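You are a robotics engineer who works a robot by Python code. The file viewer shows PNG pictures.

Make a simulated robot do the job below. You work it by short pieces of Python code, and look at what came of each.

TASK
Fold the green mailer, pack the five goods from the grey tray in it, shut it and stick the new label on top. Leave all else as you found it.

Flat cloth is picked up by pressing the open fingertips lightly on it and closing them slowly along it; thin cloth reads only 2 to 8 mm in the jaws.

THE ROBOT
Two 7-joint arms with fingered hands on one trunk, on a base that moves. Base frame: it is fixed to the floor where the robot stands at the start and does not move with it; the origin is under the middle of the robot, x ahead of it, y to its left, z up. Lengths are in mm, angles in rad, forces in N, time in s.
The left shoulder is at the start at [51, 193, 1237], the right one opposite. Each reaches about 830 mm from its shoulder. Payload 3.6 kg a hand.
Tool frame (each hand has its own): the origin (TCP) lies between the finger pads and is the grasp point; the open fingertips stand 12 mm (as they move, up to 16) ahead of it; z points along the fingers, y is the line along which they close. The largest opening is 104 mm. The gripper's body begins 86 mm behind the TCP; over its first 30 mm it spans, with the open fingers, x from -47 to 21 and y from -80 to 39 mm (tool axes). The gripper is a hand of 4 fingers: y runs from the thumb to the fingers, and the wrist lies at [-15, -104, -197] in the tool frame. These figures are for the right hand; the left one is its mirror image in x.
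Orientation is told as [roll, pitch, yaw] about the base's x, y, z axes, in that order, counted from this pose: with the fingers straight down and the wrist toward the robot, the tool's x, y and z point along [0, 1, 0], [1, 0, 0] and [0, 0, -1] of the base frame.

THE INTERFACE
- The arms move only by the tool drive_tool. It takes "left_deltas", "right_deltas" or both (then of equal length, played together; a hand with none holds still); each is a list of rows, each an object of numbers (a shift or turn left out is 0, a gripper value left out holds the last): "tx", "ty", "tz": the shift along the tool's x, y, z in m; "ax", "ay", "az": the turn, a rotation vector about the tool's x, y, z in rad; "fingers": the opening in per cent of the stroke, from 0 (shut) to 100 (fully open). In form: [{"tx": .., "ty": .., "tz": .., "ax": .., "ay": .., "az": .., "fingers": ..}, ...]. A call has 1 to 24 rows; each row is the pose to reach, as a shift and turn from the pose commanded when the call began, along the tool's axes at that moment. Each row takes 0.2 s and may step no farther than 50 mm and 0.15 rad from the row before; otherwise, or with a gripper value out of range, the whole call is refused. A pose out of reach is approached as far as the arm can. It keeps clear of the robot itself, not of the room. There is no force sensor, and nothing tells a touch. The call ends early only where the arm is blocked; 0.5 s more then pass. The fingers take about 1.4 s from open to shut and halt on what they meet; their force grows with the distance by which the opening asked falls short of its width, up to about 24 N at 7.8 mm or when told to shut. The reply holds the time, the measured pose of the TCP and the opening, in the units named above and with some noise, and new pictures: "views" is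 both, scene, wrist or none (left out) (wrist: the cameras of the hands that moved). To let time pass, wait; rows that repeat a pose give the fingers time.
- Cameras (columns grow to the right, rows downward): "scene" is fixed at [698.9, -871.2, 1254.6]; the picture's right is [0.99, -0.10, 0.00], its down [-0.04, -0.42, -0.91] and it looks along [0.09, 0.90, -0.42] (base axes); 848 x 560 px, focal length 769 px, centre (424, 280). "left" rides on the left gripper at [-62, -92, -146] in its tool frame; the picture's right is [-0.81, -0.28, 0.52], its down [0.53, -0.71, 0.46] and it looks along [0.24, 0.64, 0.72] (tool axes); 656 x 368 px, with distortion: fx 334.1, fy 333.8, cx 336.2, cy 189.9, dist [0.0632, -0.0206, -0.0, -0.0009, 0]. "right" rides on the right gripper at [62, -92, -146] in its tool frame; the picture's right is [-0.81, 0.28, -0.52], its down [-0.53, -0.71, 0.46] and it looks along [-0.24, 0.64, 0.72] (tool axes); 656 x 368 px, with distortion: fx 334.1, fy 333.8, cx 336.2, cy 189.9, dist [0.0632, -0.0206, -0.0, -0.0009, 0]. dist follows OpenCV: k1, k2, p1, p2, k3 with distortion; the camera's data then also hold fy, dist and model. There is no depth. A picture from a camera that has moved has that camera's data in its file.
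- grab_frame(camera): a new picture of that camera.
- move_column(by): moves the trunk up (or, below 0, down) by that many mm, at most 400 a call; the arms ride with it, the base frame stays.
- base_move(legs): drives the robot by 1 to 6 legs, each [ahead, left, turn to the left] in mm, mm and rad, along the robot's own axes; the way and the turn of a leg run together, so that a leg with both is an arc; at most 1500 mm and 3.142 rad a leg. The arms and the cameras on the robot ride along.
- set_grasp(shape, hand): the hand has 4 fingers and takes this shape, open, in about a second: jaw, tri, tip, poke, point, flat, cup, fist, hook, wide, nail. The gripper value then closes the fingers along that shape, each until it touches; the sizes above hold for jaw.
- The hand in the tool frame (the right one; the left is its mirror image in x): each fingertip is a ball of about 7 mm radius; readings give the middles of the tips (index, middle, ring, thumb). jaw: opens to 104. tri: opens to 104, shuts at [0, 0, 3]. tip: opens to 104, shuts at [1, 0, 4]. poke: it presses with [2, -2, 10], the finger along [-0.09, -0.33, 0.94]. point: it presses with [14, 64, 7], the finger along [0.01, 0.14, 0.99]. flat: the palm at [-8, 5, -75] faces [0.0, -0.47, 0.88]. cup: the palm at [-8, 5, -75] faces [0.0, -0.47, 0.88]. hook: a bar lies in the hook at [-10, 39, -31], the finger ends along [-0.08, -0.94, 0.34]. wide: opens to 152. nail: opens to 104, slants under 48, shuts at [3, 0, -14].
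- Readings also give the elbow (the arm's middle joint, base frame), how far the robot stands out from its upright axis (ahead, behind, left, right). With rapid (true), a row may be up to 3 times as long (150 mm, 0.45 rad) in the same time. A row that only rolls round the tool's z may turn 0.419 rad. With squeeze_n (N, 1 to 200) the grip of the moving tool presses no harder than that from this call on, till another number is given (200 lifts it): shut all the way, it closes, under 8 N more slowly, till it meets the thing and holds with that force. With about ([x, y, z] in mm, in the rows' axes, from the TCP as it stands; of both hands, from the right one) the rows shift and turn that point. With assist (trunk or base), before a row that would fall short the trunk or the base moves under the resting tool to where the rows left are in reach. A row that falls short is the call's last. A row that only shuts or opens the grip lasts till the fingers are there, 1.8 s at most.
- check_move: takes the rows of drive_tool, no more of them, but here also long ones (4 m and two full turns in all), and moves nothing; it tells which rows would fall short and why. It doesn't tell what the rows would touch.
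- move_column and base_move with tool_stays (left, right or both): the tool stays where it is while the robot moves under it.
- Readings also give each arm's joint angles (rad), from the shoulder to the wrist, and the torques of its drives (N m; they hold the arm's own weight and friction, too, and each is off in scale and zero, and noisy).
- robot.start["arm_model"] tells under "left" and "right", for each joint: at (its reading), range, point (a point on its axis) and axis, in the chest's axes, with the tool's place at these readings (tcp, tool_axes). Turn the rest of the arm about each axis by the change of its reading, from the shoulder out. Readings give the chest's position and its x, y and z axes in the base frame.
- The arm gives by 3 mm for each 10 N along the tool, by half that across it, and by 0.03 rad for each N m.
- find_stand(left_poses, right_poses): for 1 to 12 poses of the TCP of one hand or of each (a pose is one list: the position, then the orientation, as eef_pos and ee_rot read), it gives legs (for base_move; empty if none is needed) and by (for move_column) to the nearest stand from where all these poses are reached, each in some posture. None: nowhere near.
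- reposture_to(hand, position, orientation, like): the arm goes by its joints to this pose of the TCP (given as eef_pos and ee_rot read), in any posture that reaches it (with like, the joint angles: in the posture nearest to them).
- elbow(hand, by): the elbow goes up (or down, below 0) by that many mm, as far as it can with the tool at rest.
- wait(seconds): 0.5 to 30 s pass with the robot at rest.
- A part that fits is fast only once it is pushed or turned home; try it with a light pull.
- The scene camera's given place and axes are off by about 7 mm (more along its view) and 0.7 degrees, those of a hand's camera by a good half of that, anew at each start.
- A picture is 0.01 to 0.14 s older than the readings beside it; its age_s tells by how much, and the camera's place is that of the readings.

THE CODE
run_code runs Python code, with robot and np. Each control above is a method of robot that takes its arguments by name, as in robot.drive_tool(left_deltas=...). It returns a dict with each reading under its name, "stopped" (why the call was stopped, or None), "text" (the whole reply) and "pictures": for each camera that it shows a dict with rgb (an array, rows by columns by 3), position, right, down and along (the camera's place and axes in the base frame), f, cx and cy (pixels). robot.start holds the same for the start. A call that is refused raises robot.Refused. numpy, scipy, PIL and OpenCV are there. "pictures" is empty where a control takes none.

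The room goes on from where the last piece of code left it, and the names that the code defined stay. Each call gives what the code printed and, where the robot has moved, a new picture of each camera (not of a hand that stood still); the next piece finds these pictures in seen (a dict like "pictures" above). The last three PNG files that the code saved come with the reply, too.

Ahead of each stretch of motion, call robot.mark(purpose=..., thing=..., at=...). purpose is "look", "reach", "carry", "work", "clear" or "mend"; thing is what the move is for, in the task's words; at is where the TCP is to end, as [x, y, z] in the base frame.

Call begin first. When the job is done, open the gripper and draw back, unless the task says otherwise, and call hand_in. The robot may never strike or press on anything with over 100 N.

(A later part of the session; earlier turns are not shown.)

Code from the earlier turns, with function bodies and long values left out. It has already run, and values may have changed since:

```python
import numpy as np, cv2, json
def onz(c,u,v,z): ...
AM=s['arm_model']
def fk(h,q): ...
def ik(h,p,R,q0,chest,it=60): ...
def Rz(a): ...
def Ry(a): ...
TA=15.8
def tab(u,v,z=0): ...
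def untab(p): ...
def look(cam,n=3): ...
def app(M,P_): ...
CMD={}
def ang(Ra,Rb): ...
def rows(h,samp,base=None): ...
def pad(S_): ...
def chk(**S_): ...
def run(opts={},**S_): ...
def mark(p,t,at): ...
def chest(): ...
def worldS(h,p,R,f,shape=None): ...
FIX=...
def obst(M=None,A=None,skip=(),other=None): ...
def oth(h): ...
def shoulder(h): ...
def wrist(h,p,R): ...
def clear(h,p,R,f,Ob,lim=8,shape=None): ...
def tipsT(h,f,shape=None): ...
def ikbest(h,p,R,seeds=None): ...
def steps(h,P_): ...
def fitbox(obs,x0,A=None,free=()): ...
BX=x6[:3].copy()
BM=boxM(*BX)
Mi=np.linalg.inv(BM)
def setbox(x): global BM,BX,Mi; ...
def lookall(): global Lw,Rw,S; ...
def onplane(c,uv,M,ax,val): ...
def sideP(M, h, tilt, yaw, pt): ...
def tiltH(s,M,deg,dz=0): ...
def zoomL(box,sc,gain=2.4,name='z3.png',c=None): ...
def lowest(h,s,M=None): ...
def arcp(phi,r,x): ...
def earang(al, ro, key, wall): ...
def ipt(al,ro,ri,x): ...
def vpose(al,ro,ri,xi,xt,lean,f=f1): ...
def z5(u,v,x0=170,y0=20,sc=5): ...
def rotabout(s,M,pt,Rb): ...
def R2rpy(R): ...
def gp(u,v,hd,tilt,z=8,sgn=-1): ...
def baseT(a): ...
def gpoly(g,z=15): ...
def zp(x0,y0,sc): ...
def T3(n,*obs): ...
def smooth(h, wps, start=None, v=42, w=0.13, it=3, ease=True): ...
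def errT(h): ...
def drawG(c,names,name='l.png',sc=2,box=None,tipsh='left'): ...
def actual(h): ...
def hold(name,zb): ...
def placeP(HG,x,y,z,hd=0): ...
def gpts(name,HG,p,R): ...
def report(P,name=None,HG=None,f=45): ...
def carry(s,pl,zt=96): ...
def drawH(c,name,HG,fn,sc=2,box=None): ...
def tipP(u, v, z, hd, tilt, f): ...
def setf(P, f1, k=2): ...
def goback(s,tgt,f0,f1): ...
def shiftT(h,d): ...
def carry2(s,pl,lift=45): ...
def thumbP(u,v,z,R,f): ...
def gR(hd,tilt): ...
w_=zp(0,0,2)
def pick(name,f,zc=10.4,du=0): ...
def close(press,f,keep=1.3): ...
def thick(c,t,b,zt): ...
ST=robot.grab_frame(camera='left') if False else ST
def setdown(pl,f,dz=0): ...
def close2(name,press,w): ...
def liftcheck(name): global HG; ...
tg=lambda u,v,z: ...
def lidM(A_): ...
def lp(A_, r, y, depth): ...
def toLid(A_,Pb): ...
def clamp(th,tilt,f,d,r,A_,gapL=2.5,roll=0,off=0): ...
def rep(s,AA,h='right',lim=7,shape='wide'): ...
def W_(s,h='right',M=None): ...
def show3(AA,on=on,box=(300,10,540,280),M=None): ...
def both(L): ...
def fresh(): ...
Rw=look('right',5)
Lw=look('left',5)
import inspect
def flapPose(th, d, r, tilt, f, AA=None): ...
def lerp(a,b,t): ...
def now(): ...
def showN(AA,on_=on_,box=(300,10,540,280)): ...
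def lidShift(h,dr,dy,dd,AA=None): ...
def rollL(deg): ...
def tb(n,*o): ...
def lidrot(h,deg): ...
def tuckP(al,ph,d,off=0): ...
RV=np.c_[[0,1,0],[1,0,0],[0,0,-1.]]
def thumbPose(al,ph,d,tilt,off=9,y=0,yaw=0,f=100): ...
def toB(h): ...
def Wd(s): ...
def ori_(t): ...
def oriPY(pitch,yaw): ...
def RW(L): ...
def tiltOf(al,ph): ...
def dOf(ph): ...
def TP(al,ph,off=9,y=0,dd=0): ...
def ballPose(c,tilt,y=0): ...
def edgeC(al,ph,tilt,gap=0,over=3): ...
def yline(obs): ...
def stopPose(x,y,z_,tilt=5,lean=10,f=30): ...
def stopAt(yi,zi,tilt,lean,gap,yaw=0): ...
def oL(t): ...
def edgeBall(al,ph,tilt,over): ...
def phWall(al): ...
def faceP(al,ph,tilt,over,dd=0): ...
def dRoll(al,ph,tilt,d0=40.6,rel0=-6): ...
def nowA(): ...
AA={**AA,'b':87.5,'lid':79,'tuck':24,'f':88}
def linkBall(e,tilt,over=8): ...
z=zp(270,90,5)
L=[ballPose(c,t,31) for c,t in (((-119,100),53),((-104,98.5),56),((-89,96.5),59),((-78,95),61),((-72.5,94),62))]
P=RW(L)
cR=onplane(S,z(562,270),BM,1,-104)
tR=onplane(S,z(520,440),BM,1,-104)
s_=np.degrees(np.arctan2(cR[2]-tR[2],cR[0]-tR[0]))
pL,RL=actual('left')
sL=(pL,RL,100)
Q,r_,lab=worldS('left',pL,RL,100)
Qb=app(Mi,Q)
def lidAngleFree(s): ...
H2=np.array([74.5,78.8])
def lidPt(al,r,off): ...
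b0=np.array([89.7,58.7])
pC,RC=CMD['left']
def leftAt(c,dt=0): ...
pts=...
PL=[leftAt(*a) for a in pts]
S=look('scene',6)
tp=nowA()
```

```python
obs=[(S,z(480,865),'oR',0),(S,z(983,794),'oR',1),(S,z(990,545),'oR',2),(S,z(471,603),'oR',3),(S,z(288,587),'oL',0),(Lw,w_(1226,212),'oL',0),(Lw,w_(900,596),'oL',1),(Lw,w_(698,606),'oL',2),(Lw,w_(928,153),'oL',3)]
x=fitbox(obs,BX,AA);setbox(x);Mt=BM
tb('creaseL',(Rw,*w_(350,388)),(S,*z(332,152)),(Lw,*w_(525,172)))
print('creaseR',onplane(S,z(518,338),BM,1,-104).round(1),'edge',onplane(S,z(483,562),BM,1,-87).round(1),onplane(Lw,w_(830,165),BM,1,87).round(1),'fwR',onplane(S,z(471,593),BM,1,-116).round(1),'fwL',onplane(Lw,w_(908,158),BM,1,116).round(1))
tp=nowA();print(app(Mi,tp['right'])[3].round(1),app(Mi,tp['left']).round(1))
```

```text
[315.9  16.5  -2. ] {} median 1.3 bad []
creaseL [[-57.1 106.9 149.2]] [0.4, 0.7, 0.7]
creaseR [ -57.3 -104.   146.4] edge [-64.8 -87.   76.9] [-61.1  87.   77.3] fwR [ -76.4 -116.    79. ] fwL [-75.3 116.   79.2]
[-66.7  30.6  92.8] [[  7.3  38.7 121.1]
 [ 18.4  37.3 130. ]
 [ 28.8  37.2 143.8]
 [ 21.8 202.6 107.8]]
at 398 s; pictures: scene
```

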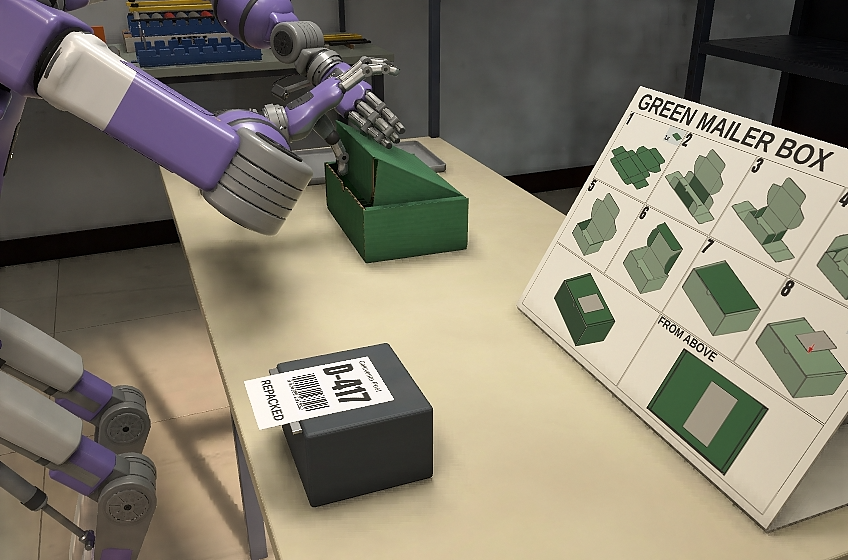

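```python
H2=np.array([75,78.8]);pC,RC=CMD['left'];b0=app(Mi,pC+RC@tipsT('left',100,'wide')[0])[0];print(b0.round(1));yb=b0[1];b0=b0[[0,2]]
def leftAt(c,dt=0):
    d=np.array(c)-b0;s=(pC+BM[:3,:3]@np.array([d[0],0,d[1]]),RC,100)
    return rotabout(s,BM,(c[0],yb,c[1]),Ry(-dt)) if dt else s
r0=np.hypot(*(b0-H2));a0=np.degrees(np.arctan2(H2[0]-b0[0],b0[1]-H2[1]));print(r0,a0)
pts=[(lidPt(a0+da,r0,0),dt) for da,dt in ((3,0),(6,0),(8,-2),(11,-6),(15,-12),(19,-17),(23.5,-22))]
PL=[leftAt(*a) for a in pts];print([np.round(a[0],1).tolist() for a in pts],steps('left',PL))
p0,R0r=CMD['right'];dR=lambda dx,dz:(p0+BM[:3,:3]@np.array([dx,0,dz],float),R0r,100)
PR=[dR(-1,0),dR(-3,0),dR(-12,2),dR(-30,8),dR(-40,12)]
print(clear('left',*PL[-1],obst(BM,{**AA,'lid':90,'b':90,'tuck':90},other=oth('right')),25));chk(left=PL,right=PR)
mark('work','lid of the green mailer',PL[-1][0])
run({},left=PL,right=PR)
lookall();S=look('scene',6);zoomL((270,90,490,280),5,1.8,'s.png',S);tp=nowA();print(app(Mi,tp['right'])[3].round(1),app(Mi,tp['left']).round(1))
zoomL((0,0,656,368),2,1.5,'r.png',Rw);zoomL((0,0,656,368),2,2,'l.png',Lw)
```

```text
[  3.9  39.3 116.7]
80.56098994204454 61.93510487242203
[[2.0, 112.9], [0.3, 109.1], [-0.7, 106.4], [-2.0, 102.4], [-3.5, 97.0], [-4.6, 91.5], [-5.3, 85.2]] (np.float64(7.9), np.float64(0.105))
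W444 lid:f0_9 -1
7 rows: every row is in reach
left fingertips at the last pose, as now bent (base frame): [[751.0, 297.0, 887.0], [765.0, 300.0, 891.0], [779.0, 302.0, 900.0], [723.0, 459.0, 872.0]]
right fingertips at the last pose, as now bent (base frame): [[730.0, 288.0, 1052.0], [734.0, 272.0, 1052.0], [735.0, 255.0, 1055.0], [654.0, 266.0, 906.0]]
left err [-1.1 -1.7  0.9] ang 0.026 gap 151.5 q [ 2.04  0.74 -1.84  1.58  2.14 -0.58 -1.3 ] elb [ 83. 452. 334.]
right err [ 0.5 -1.5  2.3] ang 0.009 gap 151.8 q [ 1.4   0.48 -1.61  2.21 -0.88 -1.76  1.46] elb [  61. -241.  169.]
[-104.1   29.6  107. ] [[-10.5  37.2  89.8]
 [  8.   36.6  92.6]
 [ 22.1  35.2 101.5]
 [  6.8 200.6  70.2]]
at 400 s; pictures: scene, right, left, s.png, r.png, l.png
```

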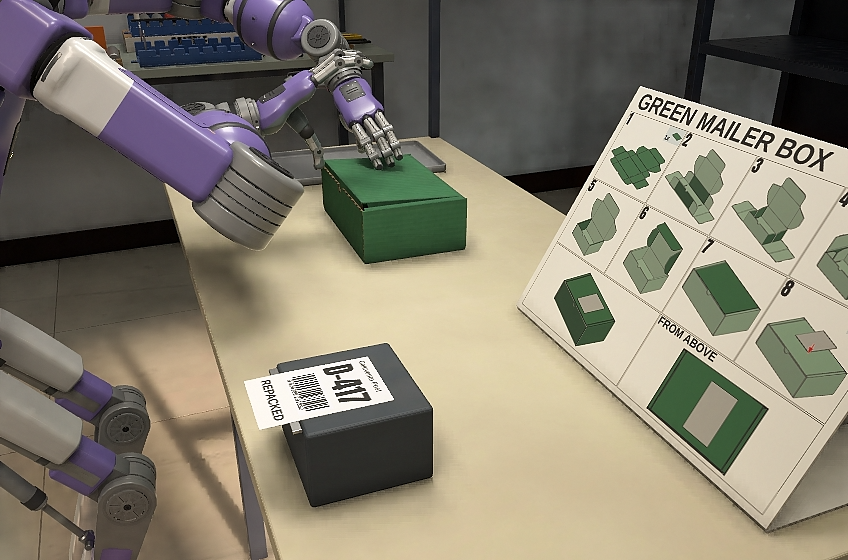

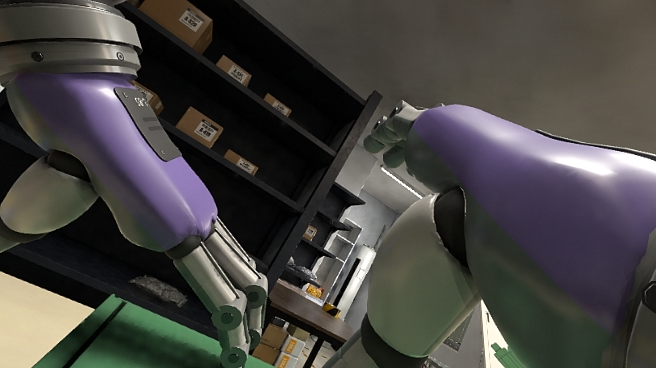

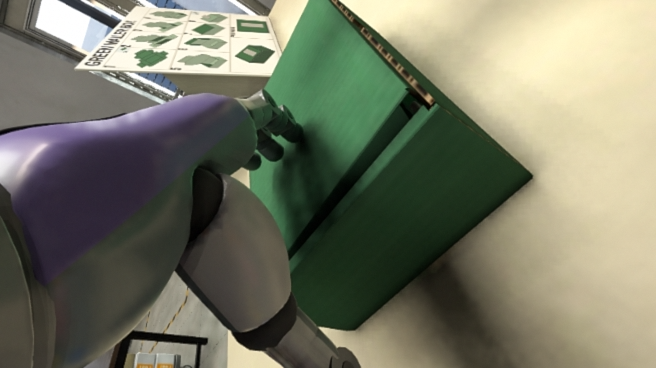

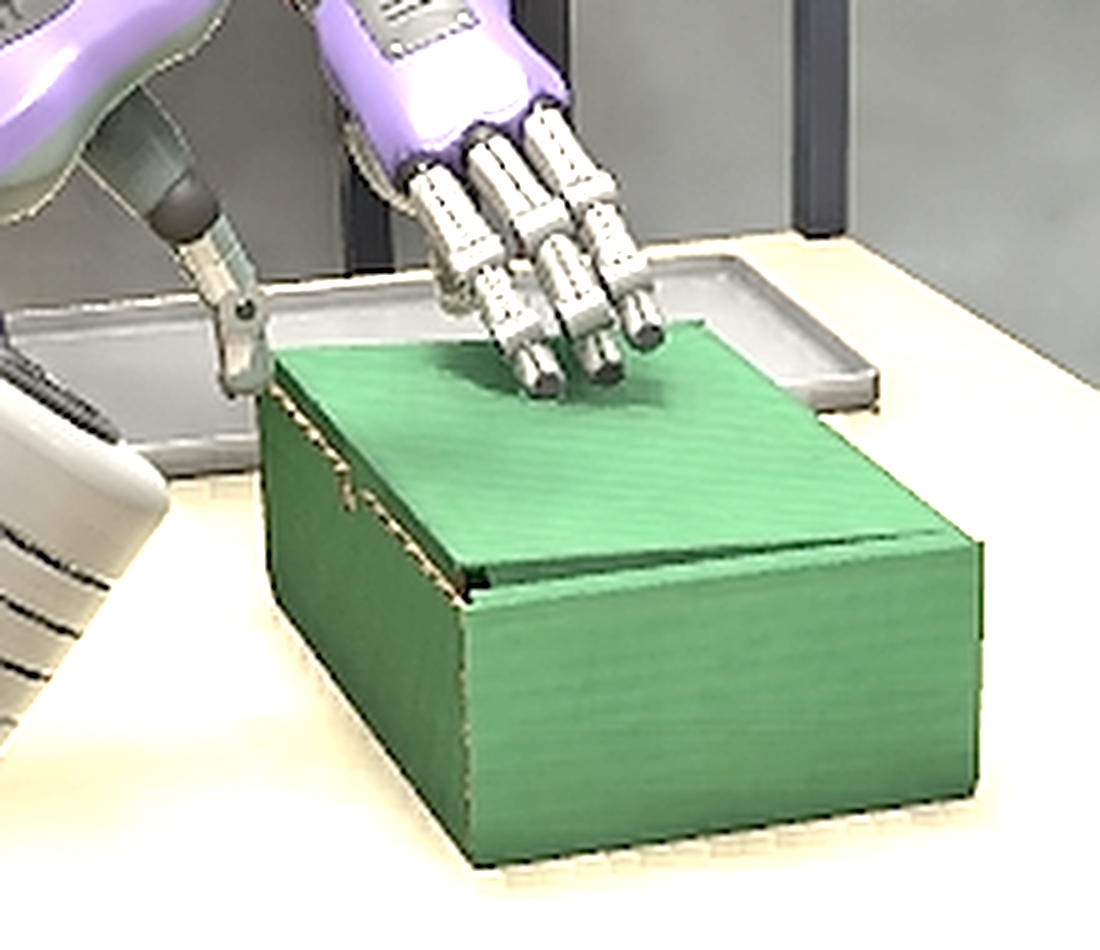

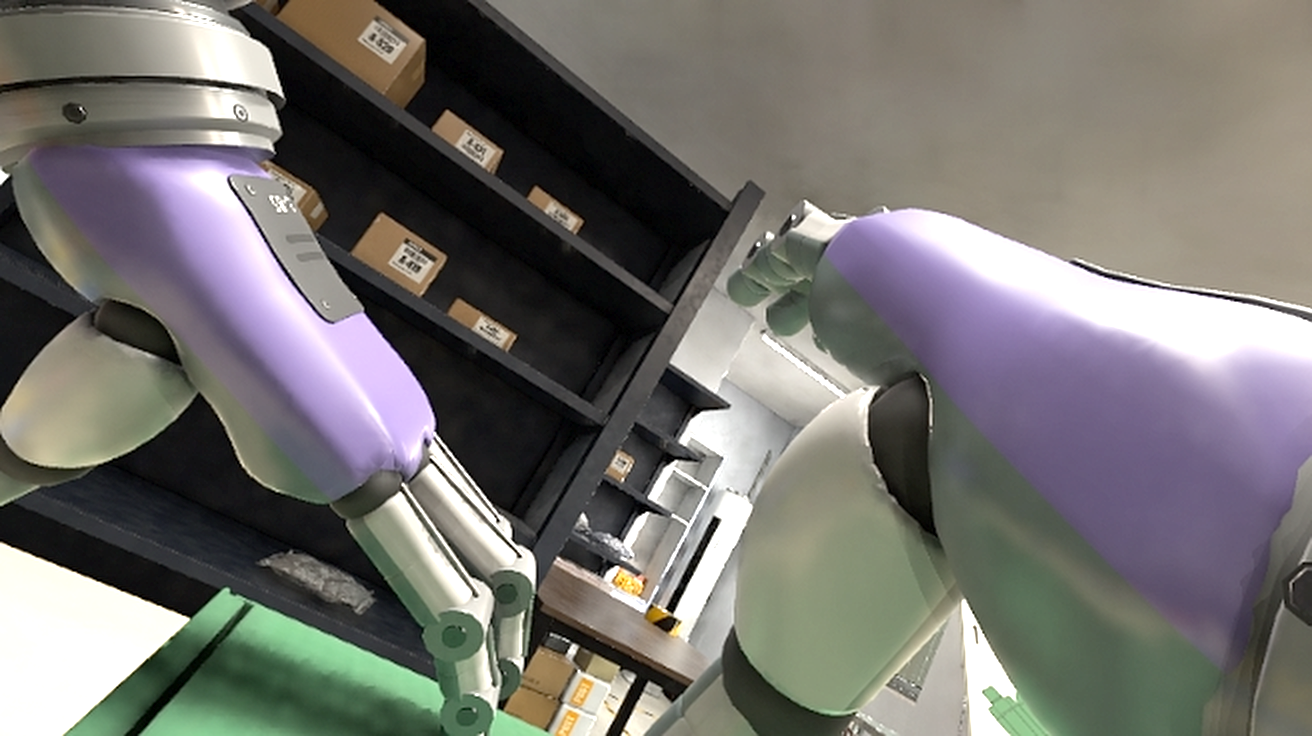

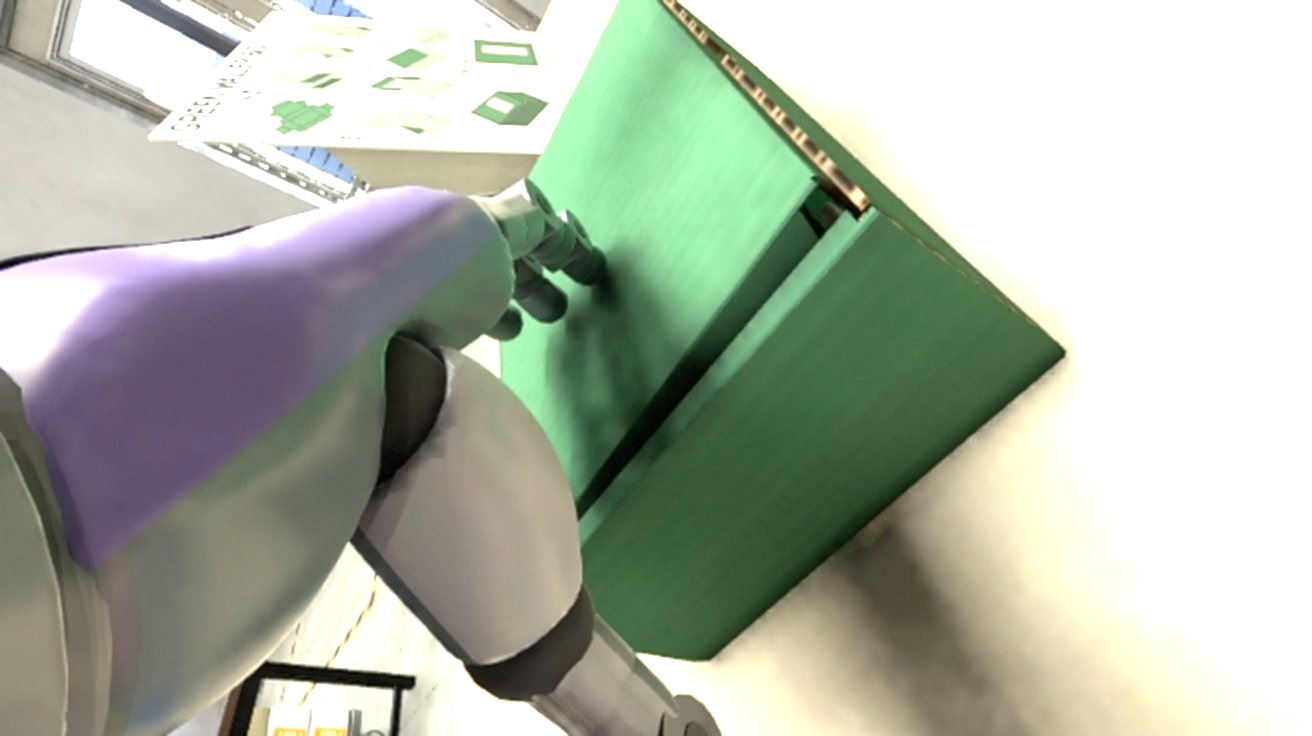

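```python
pC,RC=CMD['left'];PL=[(pC+[0,0,-d],RC,100) for d in (4,7)]
mark('work','lid of the green mailer',PL[-1][0])
run({},left=PL)
lookall();S=look('scene',6);zoomL((270,110,490,280),5,1.8,'s.png',S);tp=nowA();print(app(Mi,tp['left']).round(1),ST['left_fingertips'])
zoomL((200,0,656,368),3,1.6,'l.png',Lw)
```

```text
left err [-1.7 -1.6  1.7] ang 0.027 gap 151.4 q [ 2.02  0.74 -1.84  1.58  2.14 -0.58 -1.32] elb [ 86. 447. 327.]
[[ -9.5  36.8  82.5]
 [  7.1  36.7  86.4]
 [ 21.2  35.3  95.3]
 [  6.5 200.8  64.1]] [[-6.4, 82.8, -14.8], [10.6, 82.9, -13.4], [26.9, 84.5, -17.2], [-0.6, -83.0, -15.3]]
at 400 s; pictures: scene, left, s.png, l.png
```

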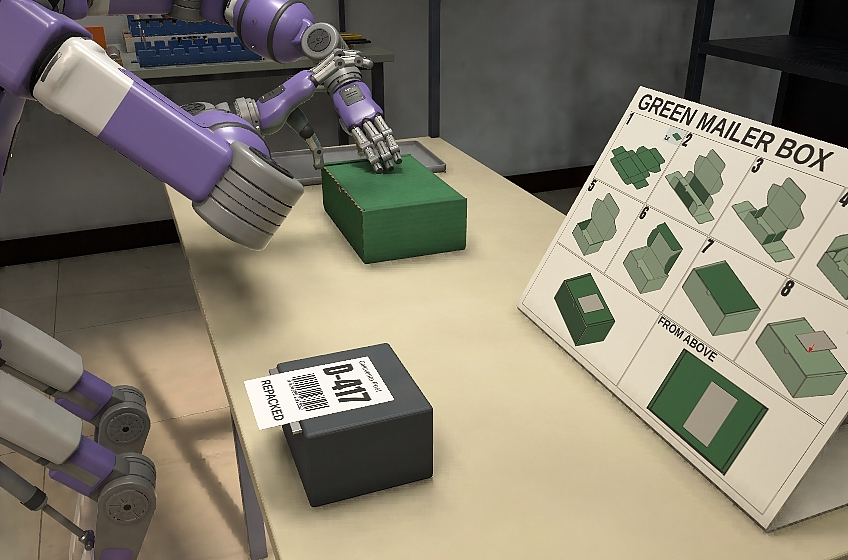

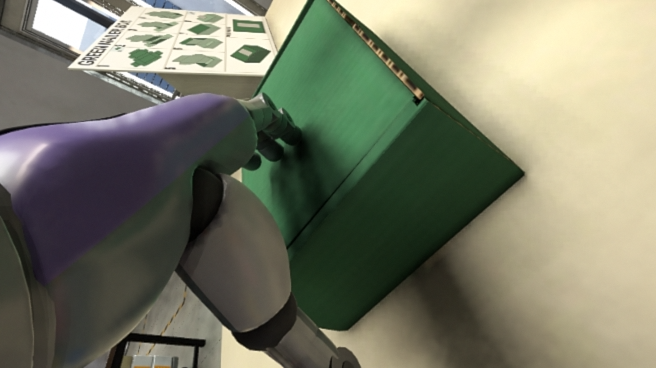

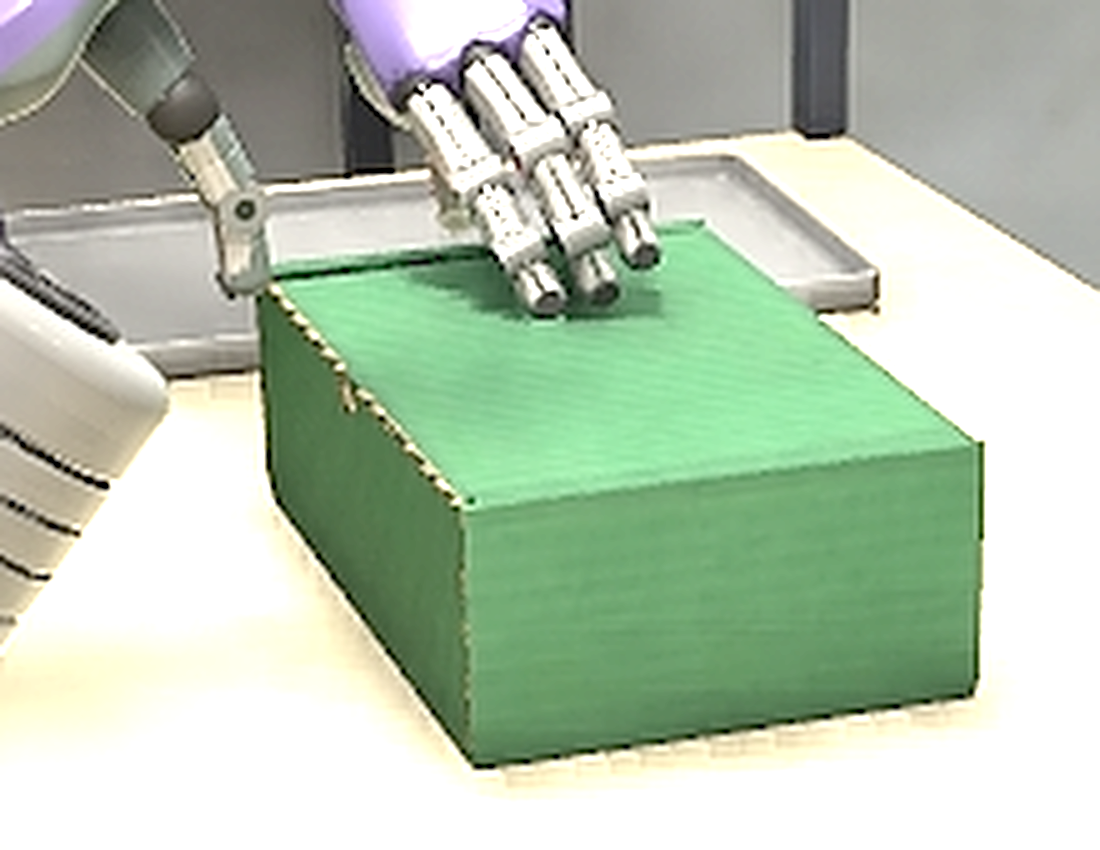

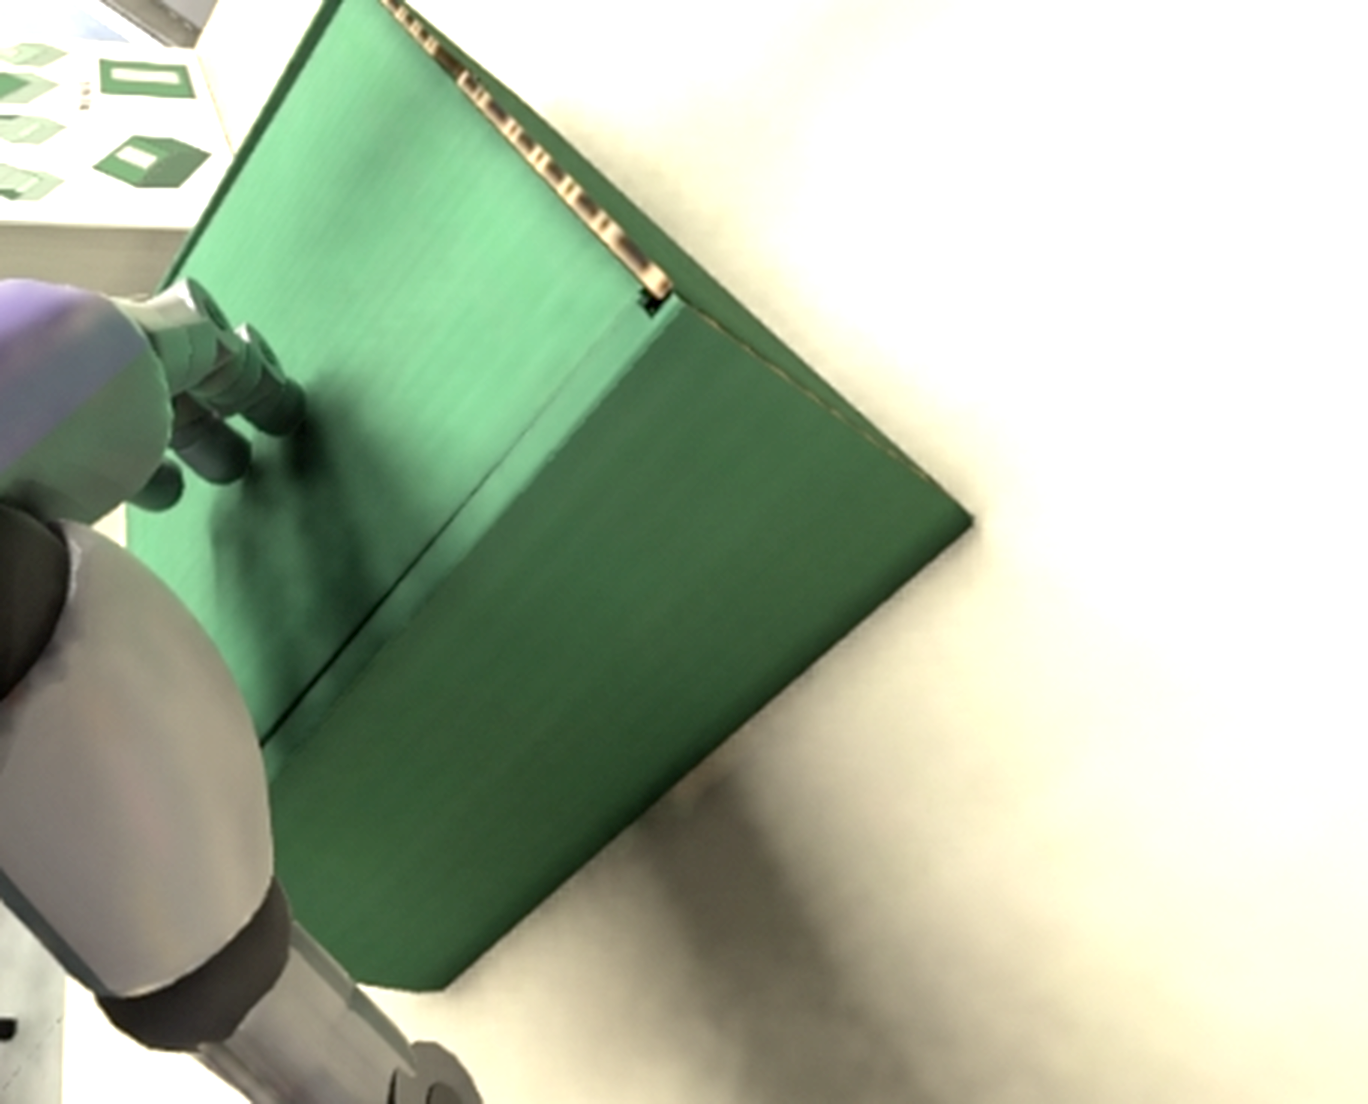

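```python
S=look('scene',8)
zoomL((230,330,450,520),6,1.0,'s.png',S)
zoomL((540,260,848,490),4,1.0,'g.png',S)
print(FIX)
```

```text
{'table': ((0, -900, -30), (590, 500, 0)), 'printer': ((0, -570, 0), (155, -432, 92)), 'tray': ((52, 250, 0), (515, 465, 14)), 'board': ((365, -730, 0), (560, -300, 330))}
at 400 s; pictures: s.png, g.png
```

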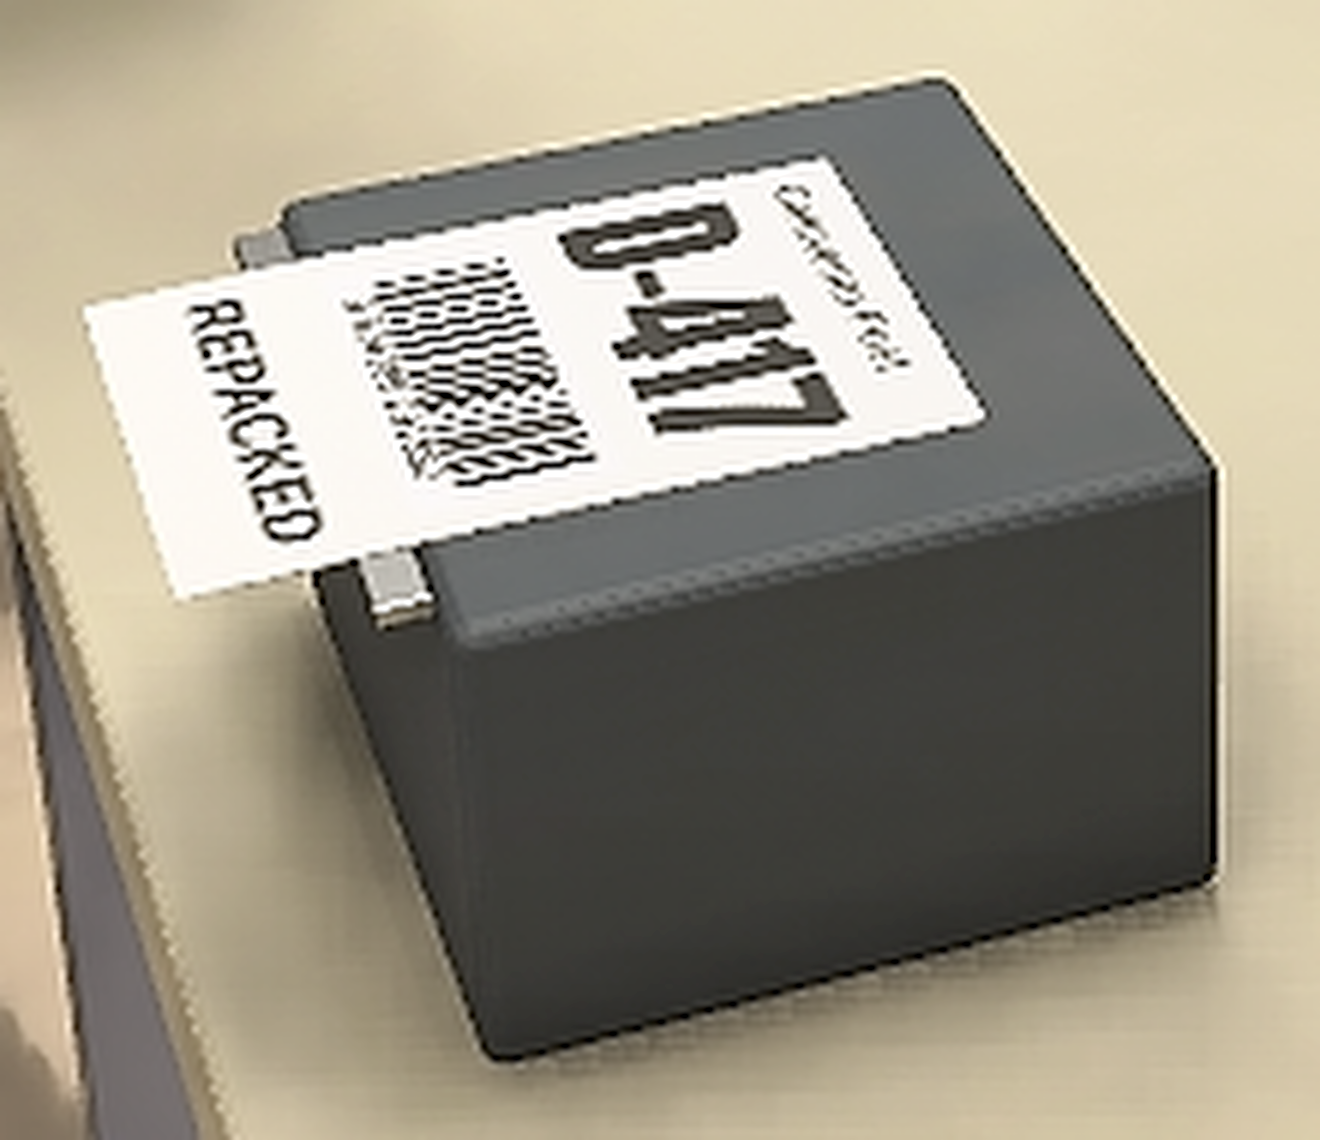

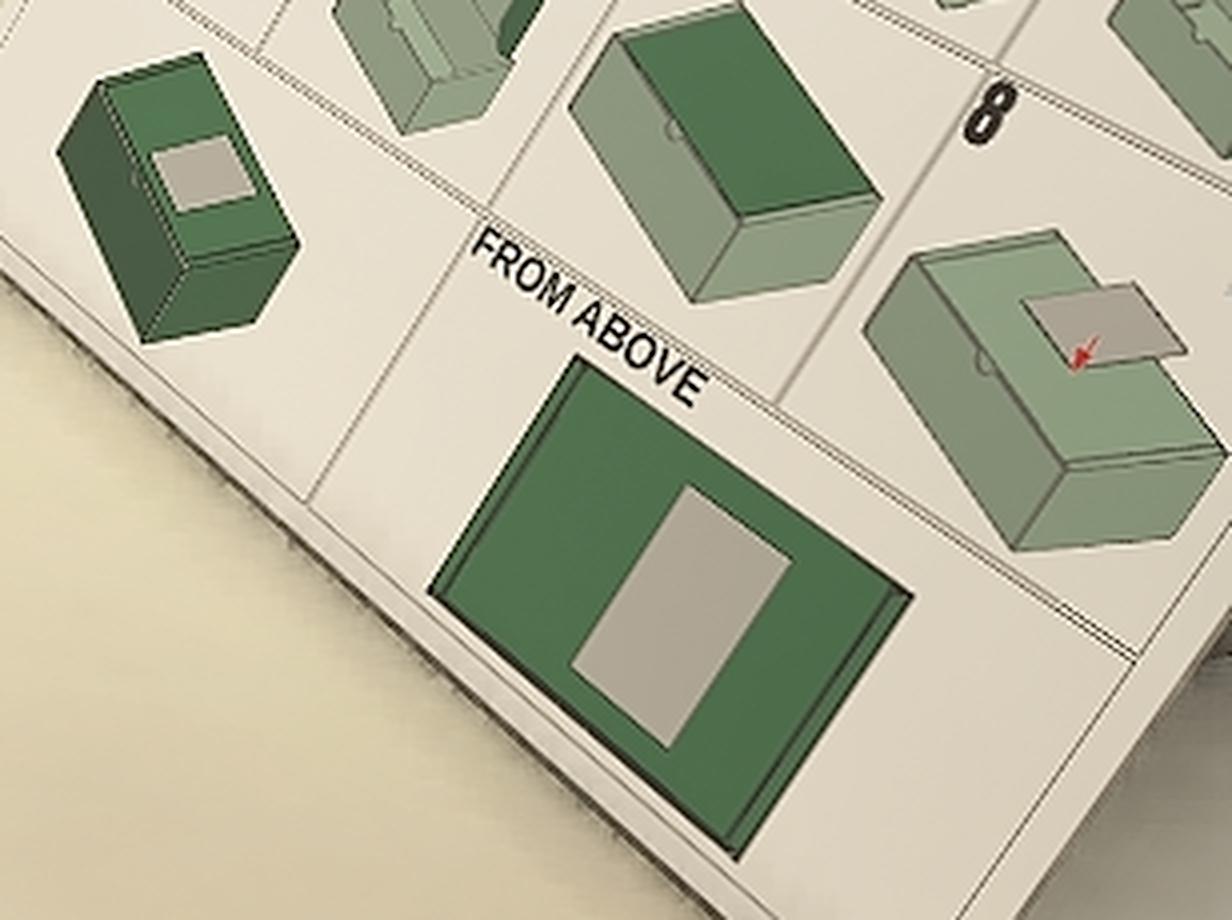

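```python
z=zp(230,330,6);TZ=tab(0,0,0)[2]
def onT(c,uv,h): return untab(onz(c,*uv,TZ+h))
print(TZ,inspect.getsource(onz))
print('bottom',onT(S,z(497,1064),0).round(1),onT(S,z(1217,882),0).round(1))
for h in (70,75,80): print(h,onT(S,z(470,648),h).round(1),onT(S,z(1216,468),h).round(1))
for h in (75,80):
    C_=np.array([onT(S,z(*uv),h) for uv in ((82,307),(826,155),(986,418),(176,599))]);print(h,C_.round(1).tolist(),np.linalg.norm(np.roll(C_,-1,0)-C_,axis=1).round(1),np.degrees(np.arctan2(*(C_[1]+C_[2]-C_[0]-C_[3])[[1,0]])).round(1),'bar',onT(S,z(372,618),h).round(1),onT(S,z(236,243),h).round(1))
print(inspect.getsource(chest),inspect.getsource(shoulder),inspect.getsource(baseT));print(untab(shoulder('right')),untab(shoulder('left')),ST['robot x, y, heading'],ST['trunk travel left (down, up)'],AM['right']['range'])
```

```text
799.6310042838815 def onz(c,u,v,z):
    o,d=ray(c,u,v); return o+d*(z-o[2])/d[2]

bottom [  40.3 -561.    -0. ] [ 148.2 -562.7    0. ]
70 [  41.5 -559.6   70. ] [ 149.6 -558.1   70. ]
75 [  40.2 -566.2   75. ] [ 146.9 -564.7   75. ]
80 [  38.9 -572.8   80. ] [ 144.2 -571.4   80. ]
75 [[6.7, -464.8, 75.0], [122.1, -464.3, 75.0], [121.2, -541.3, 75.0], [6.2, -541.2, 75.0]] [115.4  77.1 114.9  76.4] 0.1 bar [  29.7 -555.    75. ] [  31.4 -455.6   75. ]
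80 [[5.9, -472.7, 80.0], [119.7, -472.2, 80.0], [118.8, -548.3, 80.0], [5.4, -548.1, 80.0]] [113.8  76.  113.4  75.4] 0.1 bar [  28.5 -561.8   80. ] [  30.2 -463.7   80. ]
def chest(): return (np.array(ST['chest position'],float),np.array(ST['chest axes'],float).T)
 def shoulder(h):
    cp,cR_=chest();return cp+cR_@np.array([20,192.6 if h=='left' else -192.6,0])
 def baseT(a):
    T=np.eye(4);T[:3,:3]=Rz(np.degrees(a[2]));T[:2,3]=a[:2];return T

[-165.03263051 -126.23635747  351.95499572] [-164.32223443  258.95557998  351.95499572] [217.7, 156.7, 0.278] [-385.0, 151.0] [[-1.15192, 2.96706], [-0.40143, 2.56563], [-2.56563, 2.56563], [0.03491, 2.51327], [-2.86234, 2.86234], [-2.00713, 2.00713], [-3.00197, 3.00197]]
at 400 s; pictures: none, as the robot has not moved
```

```python
RT=Rz(TA)
def pickPose(u=11,v=-502,h=74,tilt=75,yaw=0): return (tab(u,v,h),RT@Rz(yaw)@Ry(-tilt)@RV)
def placePose(x=-52,h=102,tilt=68,yaw=0): return (app(BM,[x,0,h])[0],BM[:3,:3]@Rz(yaw)@Ry(-tilt)@RV)
def ikq(h,p,R,ch,seeds):
    best=None
    for q0 in seeds:
        q,e,mg,P_=ik(h,p,R,q0,ch,60);t,Rt,_,_=fk(h,q);ea=ang(ch[1]@Rt,R);sc=min(mg.min(),.5)-e/10-ea*10
        if best is None or sc>best[0]+.02: best=(sc,q,untab(P_[3]))
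    return best
cp,cR_=chest();seeds=[ST['right_joint angles'],[0.3,0.6,-0.8,1.6,-1,-0.5,1],[-0.3,0.8,-0.5,1.6,-1,0,1]]
for du,dv,dz,in ((0,0,0),(0,0,-100),(0,0,-200),(-100,0,0),(-100,-100,0),(-100,-100,-100),(-200,-100,-100),(-150,-150,-80)):
    ch=(cp+RT@np.array([du,dv,dz],float),cR_);out=[]
    for s in (pickPose(),pickPose(u=-45,h=85),placePose()):
        b=ikq('right',*s,ch,seeds);out.append('%.2f %s e%s'%(b[0],b[1].round(1),b[2].round()))
    print((du,dv,dz),' | '.join(out))
P6=lambda s:[float(a) for a in s[0]]+[float(a) for a in R2rpy(s[1])]
r=robot.find_stand(right_poses=[P6(pickPose()),P6(pickPose(u=-45,h=85)),P6(placePose())]);print(r['text'])
```

```text
(0, 0, 0) 0.50 [-0.2  0.5  0.9  1.3 -0.   1.2  1. ] e[-336. -288.  145.] | 0.50 [-0.3  0.4  0.9  1.3 -0.   1.3  1. ] e[-362. -274.  158.] | 0.49 [ 0.8  0.5 -1.2  2.  -1.4 -1.2  1.6] e[ -73. -255.   82.]
(0, 0, -100) 0.50 [-0.4  0.4  1.1  1.6 -0.1  1.   1.2] e[-369. -282.   72.] | 0.50 [-0.5  0.4  1.2  1.6 -0.1  1.1  1.2] e[-391. -262.   82.] | 0.22 [ 0.9  0.5 -1.1  2.3 -1.1 -1.3  1.2] e[ -44. -250.   -9.]
(0, 0, -200) 0.50 [-0.5  0.5  1.3  1.8 -0.1  0.8  1.4] e[-385. -290.    0.] | 0.50 [-0.5  0.4  1.4  1.8 -0.1  1.   1.5] e[-404. -266.    6.] | 0.06 [ 1.   0.4 -0.9  2.5 -0.8 -1.4  0.9] e[   3. -214.  -98.]
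(-100, 0, 0) 0.50 [-0.   0.6  0.7  1.3 -0.1  1.   0.9] e[-380. -309.  125.] | 0.50 [-0.2  0.5  0.8  1.4 -0.1  1.1  1. ] e[-419. -297.  139.] | 0.50 [ 1.1  0.4 -1.2  1.7 -1.2 -1.2  1.7] e[-104. -237.  107.]
(-100, -100, 0) 0.50 [-0.1  0.3  0.7  1.7 -0.1  0.8  0.8] e[-424. -345.  109.] | 0.50 [-0.3  0.3  0.8  1.7 -0.1  0.9  0.9] e[-462. -330.  131.] | 0.50 [ 1.1  0.2 -1.2  1.5 -1.2 -1.2  1.6] e[ -86. -248.   96.]
(-100, -100, -100) 0.50 [-0.3  0.4  0.8  2.  -0.1  0.6  1. ] e[-450. -361.   38.] | 0.47 [-0.4  0.3  1.   2.  -0.1  0.7  1.1] e[-487. -335.   59.] | 0.50 [ 1.2  0.2 -1.2  1.8 -1.  -1.3  1.3] e[ -59. -253.   18.]
(-200, -100, -100) 0.50 [ 0.   0.5  0.7  1.9 -0.2  0.4  1. ] e[-470. -397.   11.] | 0.50 [-0.2  0.5  0.8  2.  -0.1  0.5  1. ] e[-519. -383.   28.] | 0.50 [ 1.4  0.1 -1.2  1.4 -0.9 -1.1  1.6] e[-109. -236.   71.]
(-150, -150, -80) 0.46 [-0.1  0.3  0.7  2.  -0.2  0.5  0.9] e[-470. -396.   27.] | 0.38 [-0.3  0.3  0.8  2.1 -0.2  0.6  0.9] e[-515. -377.   53.] | 0.41 [ 1.3  0.  -1.2  1.4 -1.  -1.2  1.5] e[ -80. -251.   67.]
legs: []
by: -100.0
at 400 s; pictures: scene
```

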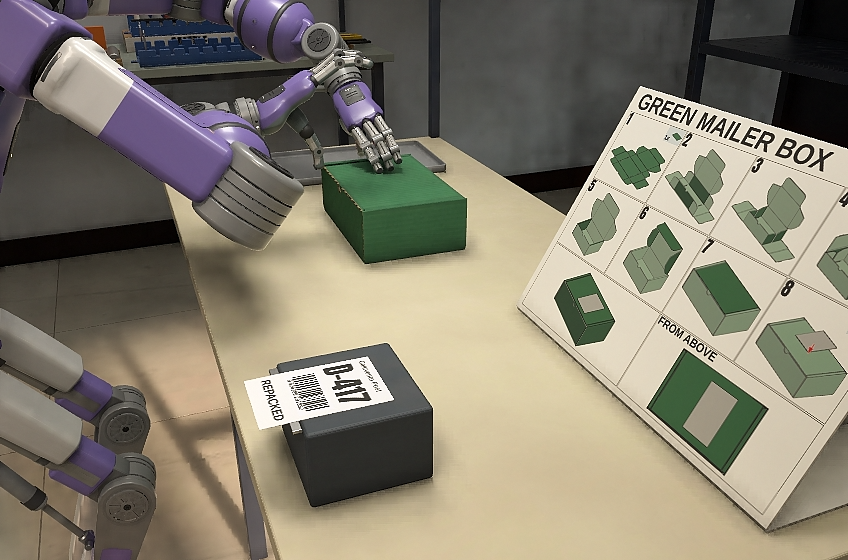

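```python
FIX['printer']=((38,-566,0),(151,-438,73));FIX['label']=((6,-541,72),(122,-464,76))
def tp_(u,v,h,tilt,f,yaw=0): return (tab(u,v,h),RT@Rz(yaw)@Ry(-tilt)@RV,f)
print(untab(CMD['right'][0]).round())
PRE=tp_(-48,-502,90,75,26)
wps=[tp_(235,-90,150,66,85),tp_(190,-290,160,68,60,-8),tp_(60,-440,165,68,35,-8),tp_(-50,-495,135,72,26),PRE]
PR=smooth('right',wps,v=46)
AC={**AA,'lid':91,'b':90,'tuck':90,'f':88}
Ob=obst(BM,AC);q=ST['right_joint angles']
for s in PR:
    q,e,mg,P_=ik('right',s[0],s[1],q,chest(),30)
    print(untab(s[0]).round(),round(s[2]),clear('right',*s,Ob,25),q.round(1),'e%.0f'%e,untab(P_[3]).round(),untab(wrist('right',s[0],s[1])).round())
chk(right=PR)
```

```text
[264.  48. 172.]
[259.  25. 168.] 97 W286  [ 1.1  0.5 -1.3  2.3 -1.  -1.5  1.3] e0 [ -13. -260.  113.] [-19.  23. 157.]
[250. -18. 161.] 93 W269  [ 0.9  0.7 -1.1  2.3 -1.1 -1.3  1.4] e0 [ -65. -297.  109.] [-27. -24. 144.]
[241. -60. 156.] 88 W260  [ 0.7  0.8 -1.   2.4 -1.1 -1.2  1.5] e0 [-104. -332.  124.] [-36. -69. 134.]
[ 232. -103.  154.] 83 W255  [ 0.6  0.9 -0.9  2.4 -1.2 -1.1  1.6] e0 [-136. -363.  149.] [ -44. -111.  127.]
[ 222. -146.  154.] 78 W255  [ 0.4  1.1 -0.7  2.4 -1.2 -1.1  1.8] e0 [-160. -389.  181.] [ -54. -149.  124.]
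[ 213. -189.  155.] 73 W257  [ 0.2  1.2 -0.6  2.4 -1.3 -1.1  1.9] e0 [-176. -410.  220.] [ -63. -185.  123.]
[ 201. -231.  157.] 67 W263  [ 0.   1.4 -0.4  2.4 -1.3 -1.2  2.1] e0 [-178. -428.  270.] [ -74. -219.  123.]
[ 185. -272.  159.] 62 W272  [-0.1  1.6 -0.5  2.4 -1.3 -1.5  2.3] e0 [-143. -439.  339.] [ -89. -254.  124.]
[ 165. -310.  160.] 56 W285  [ 0.2  1.8 -0.8  2.3 -1.3 -1.6  2.5] e0 [-136. -437.  378.] [-110. -289.  124.]
[ 140. -346.  162.] 51 W302  [ 0.4  1.8 -1.2  2.3 -1.4 -1.6  2.6] e0 [-151. -436.  400.] [-134. -323.  125.]
[ 112. -380.  163.] 45 W323  [ 0.6  1.9 -1.5  2.2 -1.4 -1.7  2.8] e0 [-171. -433.  414.] [-162. -357.  126.]
[  81. -411.  162.] 40 W350  [ 0.8  1.9 -1.7  2.1 -1.5 -1.7  2.9] e0 [-190. -431.  422.] [-193. -390.  124.]
[  48. -440.  159.] 35 W383  [ 0.9  1.9 -1.9  2.  -1.6 -1.8  3. ] e1 [-201. -430.  421.] [-226. -424.  118.]
[  12. -464.  152.] 31 W423  [ 0.9  1.9 -2.   1.8 -1.6 -1.9  3. ] e5 [-201. -432.  410.] [-262. -457.  107.]
[ -25. -483.  139.] 28 W469  [ 0.9  1.8 -2.2  1.7 -1.6 -2.   3. ] e13 [-199. -436.  385.] [-298. -489.   87.]
[ -49. -499.  109.] 26 W517  [ 0.4  1.6 -1.8  1.4 -1.5 -2.   3. ] e70 [-176. -438.  325.] [-319. -514.   46.]
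[ -48. -502.   90.] 26 W535  [-0.2  1.5 -1.2  1.3 -1.5 -2.   3. ] e59 [-190. -435.  305.] [-316. -517.   20.]
17 rows: right hand would fall short: row 13, 14, 15, 16, 17 (row 13: joint 7 at its end (1 is at the shoulder); short by 4.0 mm and 0.0 rad; another posture of the arm reaches the last pose; with assist the robot looks for a place from which the rows are in reach)
right fingertips at the last pose, as now bent (base frame): [[558.0, -329.0, 973.0], [564.0, -345.0, 974.0], [565.0, -362.0, 976.0], [519.0, -346.0, 813.0]]
at 400 s; pictures: scene
```

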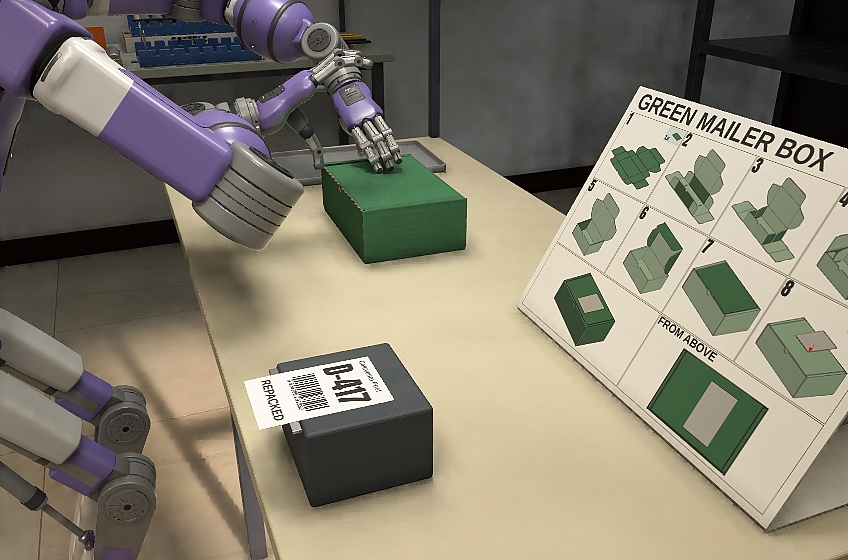

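```python
def fkW(h,q):
    t,Rt,P_,_=fk(h,np.array(q));cp,cR_=chest();return cp+cR_@t,cR_@Rt,P_@cR_.T+cp
def jpath(q0,q1,f,Ob,n=11,extra=None):
    for t in np.linspace(0,1,n):
        q=np.array(q0)*(1-t)+np.array(q1)*t;p,R,P_=fkW('right',q)
        fa=P_[3]+(wrist('right',p,R)-P_[3])*np.array([0,.3,.6])[:,None];arm=min((fn(fa)-62).min() for k,fn in Ob.items())
        print('%.1f'%t,untab(p).round(),'z-axis',(RT.T@R[:,2]).round(2),'y',(RT.T@R[:,1]).round(1),clear('right',p,R,f,Ob,30),'arm %.0f'%arm,untab(P_[3]).round(),extra(p,R) if extra else '')
PRE=tp_(-55,-502,105,75,26)
qP=ikq('right',PRE[0],PRE[1],chest(),[[-0.3,0.4,0.9,1.3,0,1.3,1.0]])[1];print(qP.round(2))
jpath(ST['right_joint angles'],qP,60,Ob)
```

```text
[-0.35  0.38  1.04  1.37 -0.11  1.29  1.11]
0.0 [263.  47. 173.] z-axis [ 0.89 -0.05 -0.46] y [ 0.5 -0.   0.9] W298  arm 103 [  60. -244.  168.] 
0.1 [297.  64. 155.] z-axis [ 0.84  0.05 -0.54] y [ 0.5 -0.   0.8] W309 lid:th_9 23 arm 74 [  31. -241.  136.] 
0.2 [329.  58. 131.] z-axis [ 0.79  0.14 -0.6 ] y [ 0.6 -0.   0.8] W322 lid:th_9 1 arm 47 [  -3. -241.  109.] 
0.3 [353.  29. 100.] z-axis [ 0.74  0.23 -0.63] y [ 0.7 -0.1  0.7] W338 f:wr1 26, lid:th_6 -11 arm 35 [ -42. -242.   88.] 
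0.4 [364. -24.  65.] z-axis [ 0.72  0.3  -0.63] y [ 0.7 -0.1  0.7] W358 table:th_9 17, base:th_9 15, f:wr1 -11, b:f2_9 14, lid:th_2 -16, tuck:wr1 -7, fR:wr1 2, dR:wr1 1, oR:wr1 3, iR:wr1 -2 arm 28 [ -86. -244.   73.] 
0.5 [355. -97.  29.] z-axis [ 0.72  0.35 -0.6 ] y [ 0.7 -0.2  0.7] W383 table:th_9 -18, base:th_7 -10, f:wr1 14, b:f0_8 -8, lid:f0_7 1, tuck:palm 27, fR:th_5 -11, bR:f0_7 -8, dR:th_6 -6, oR:th_5 -10, iR:th_6 -11 arm 6 [-133. -248.   65.] 
0.6 [ 320. -187.    1.] z-axis [ 0.76  0.35 -0.54] y [ 0.6 -0.3  0.7] W410 table:wr3 -29 arm -3 [-182. -252.   65.] 
0.7 [ 258. -284.  -13.] z-axis [ 0.82  0.3  -0.48] y [ 0.6 -0.3  0.8] W440 table:wr2 -44 arm 43 [-231. -256.   74.] 
0.8 [ 168. -378.   -3.] z-axis [ 0.89  0.21 -0.42] y [ 0.5 -0.3  0.8] W470 table:wr1 -33, printer:palm -10, label:palm 28 arm 116 [-281. -259.   93.] 
0.9 [  60. -455.   37.] z-axis [ 0.94  0.1  -0.34] y [ 0.4 -0.2  0.9] W500 table:th_9 -21, printer:f2_9 -0, label:f2_9 -3 arm 200 [-327. -262.  121.] 
1.0 [ -55. -502.  105.] z-axis [ 0.97  0.   -0.26] y [ 0.3 -0.   1. ] W527  arm 289 [-368. -264.  157.]
at 400 s; pictures: none, as the robot has not moved
```

```python
def sim(PR,q=None,show=True,h='right'):
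    q=ST[h+'_joint angles'] if q is None else q
    for s in PR:
        q,e,mg,P_=ik(h,s[0],s[1],q,chest(),30)
        if show: print(untab(s[0]).round(),round(s[2]),clear(h,*s,Ob,25),q.round(1),'e%.0f'%e,untab(P_[3]).round())
    return q
def ok(**S_):
    S_=pad(S_);n=len(next(iter(S_.values())));idx=list(range(n)) if n<=24 else sorted(set(np.linspace(0,n-1,24).round().astype(int)))
    return robot.check_move(**{h+'_deltas':rows(h,[v[i] for i in idx]) for h,v in S_.items()})['text'].split('\n')[0][:150]
cands={}
for nm,(u1,v1,y1,u2,v2,y2,t) in dict(a=(330,-110,18,260,-270,18,67),b=(330,-90,30,260,-250,30,67),c=(300,-80,40,240,-230,35,70),d=(320,-100,25,250,-260,25,75),e=(290,-60,45,230,-200,45,72),f=(340,-120,25,280,-260,25,60)).items():
    wps=[tp_(u1,v1,170,t,50,y1),tp_(u2,v2,165,t+2,30,y2),tp_(90,-430,150,73,26,y2/2),tp_(-45,-495,130,75,26),PRE]
    cands[nm]=smooth('right',wps,v=46);print(nm,len(cands[nm]),sim(cands[nm],show=False).round(1),ok(right=cands[nm]))
```

```text
a 18 [-0.   1.5 -1.4  1.3 -1.4 -2.   3. ] right hand would fall short: row 11, 12, 13, 14, 15, 16, 17, 18 (row 11: joint 7 at its end (1 is at the shoulder); short by 33.0 mm and 0.017 rad; an
b 18 [-0.   1.5 -1.4  1.3 -1.4 -2.   3. ] right hand would fall short: row 8, 9, 10, 11, 12, 13, 14, 15, 16, 17, 18 (row 8: joint 3, 7 at its end (1 is at the shoulder); short by 35.0 mm and 0
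c 19 [-0.   1.5 -1.4  1.3 -1.4 -2.   3. ] right hand would fall short: row 8, 9, 10, 11, 12, 13, 14, 15, 16, 17, 18, 19 (row 8: joint 3, 7 at its end (1 is at the shoulder); short by 37.0 mm a
d 18 [-0.   1.5 -1.4  1.3 -1.4 -2.   3. ] right hand would fall short: row 9, 10, 11, 12, 13, 14, 15, 16, 17, 18 (row 9: joint 7 at its end (1 is at the shoulder); short by 39.0 mm and 0.017 r
e 20 [-0.1  1.5 -1.4  1.3 -1.4 -2.   3. ] right hand would fall short: row 8, 9, 10, 11, 12, 13, 14, 15, 16, 17, 18, 19, 20 (row 8: joint 3, 7 at its end (1 is at the shoulder); short by 28.0 
f 18 [-0.   1.5 -1.4  1.3 -1.4 -2.   3. ] right hand would fall short: row 8, 9, 10, 11, 12, 13, 14, 15, 16, 17, 18 (row 8: joint 7 at its end (1 is at the shoulder); short by 23.0 mm and 0.01
at 400 s; pictures: scene
```

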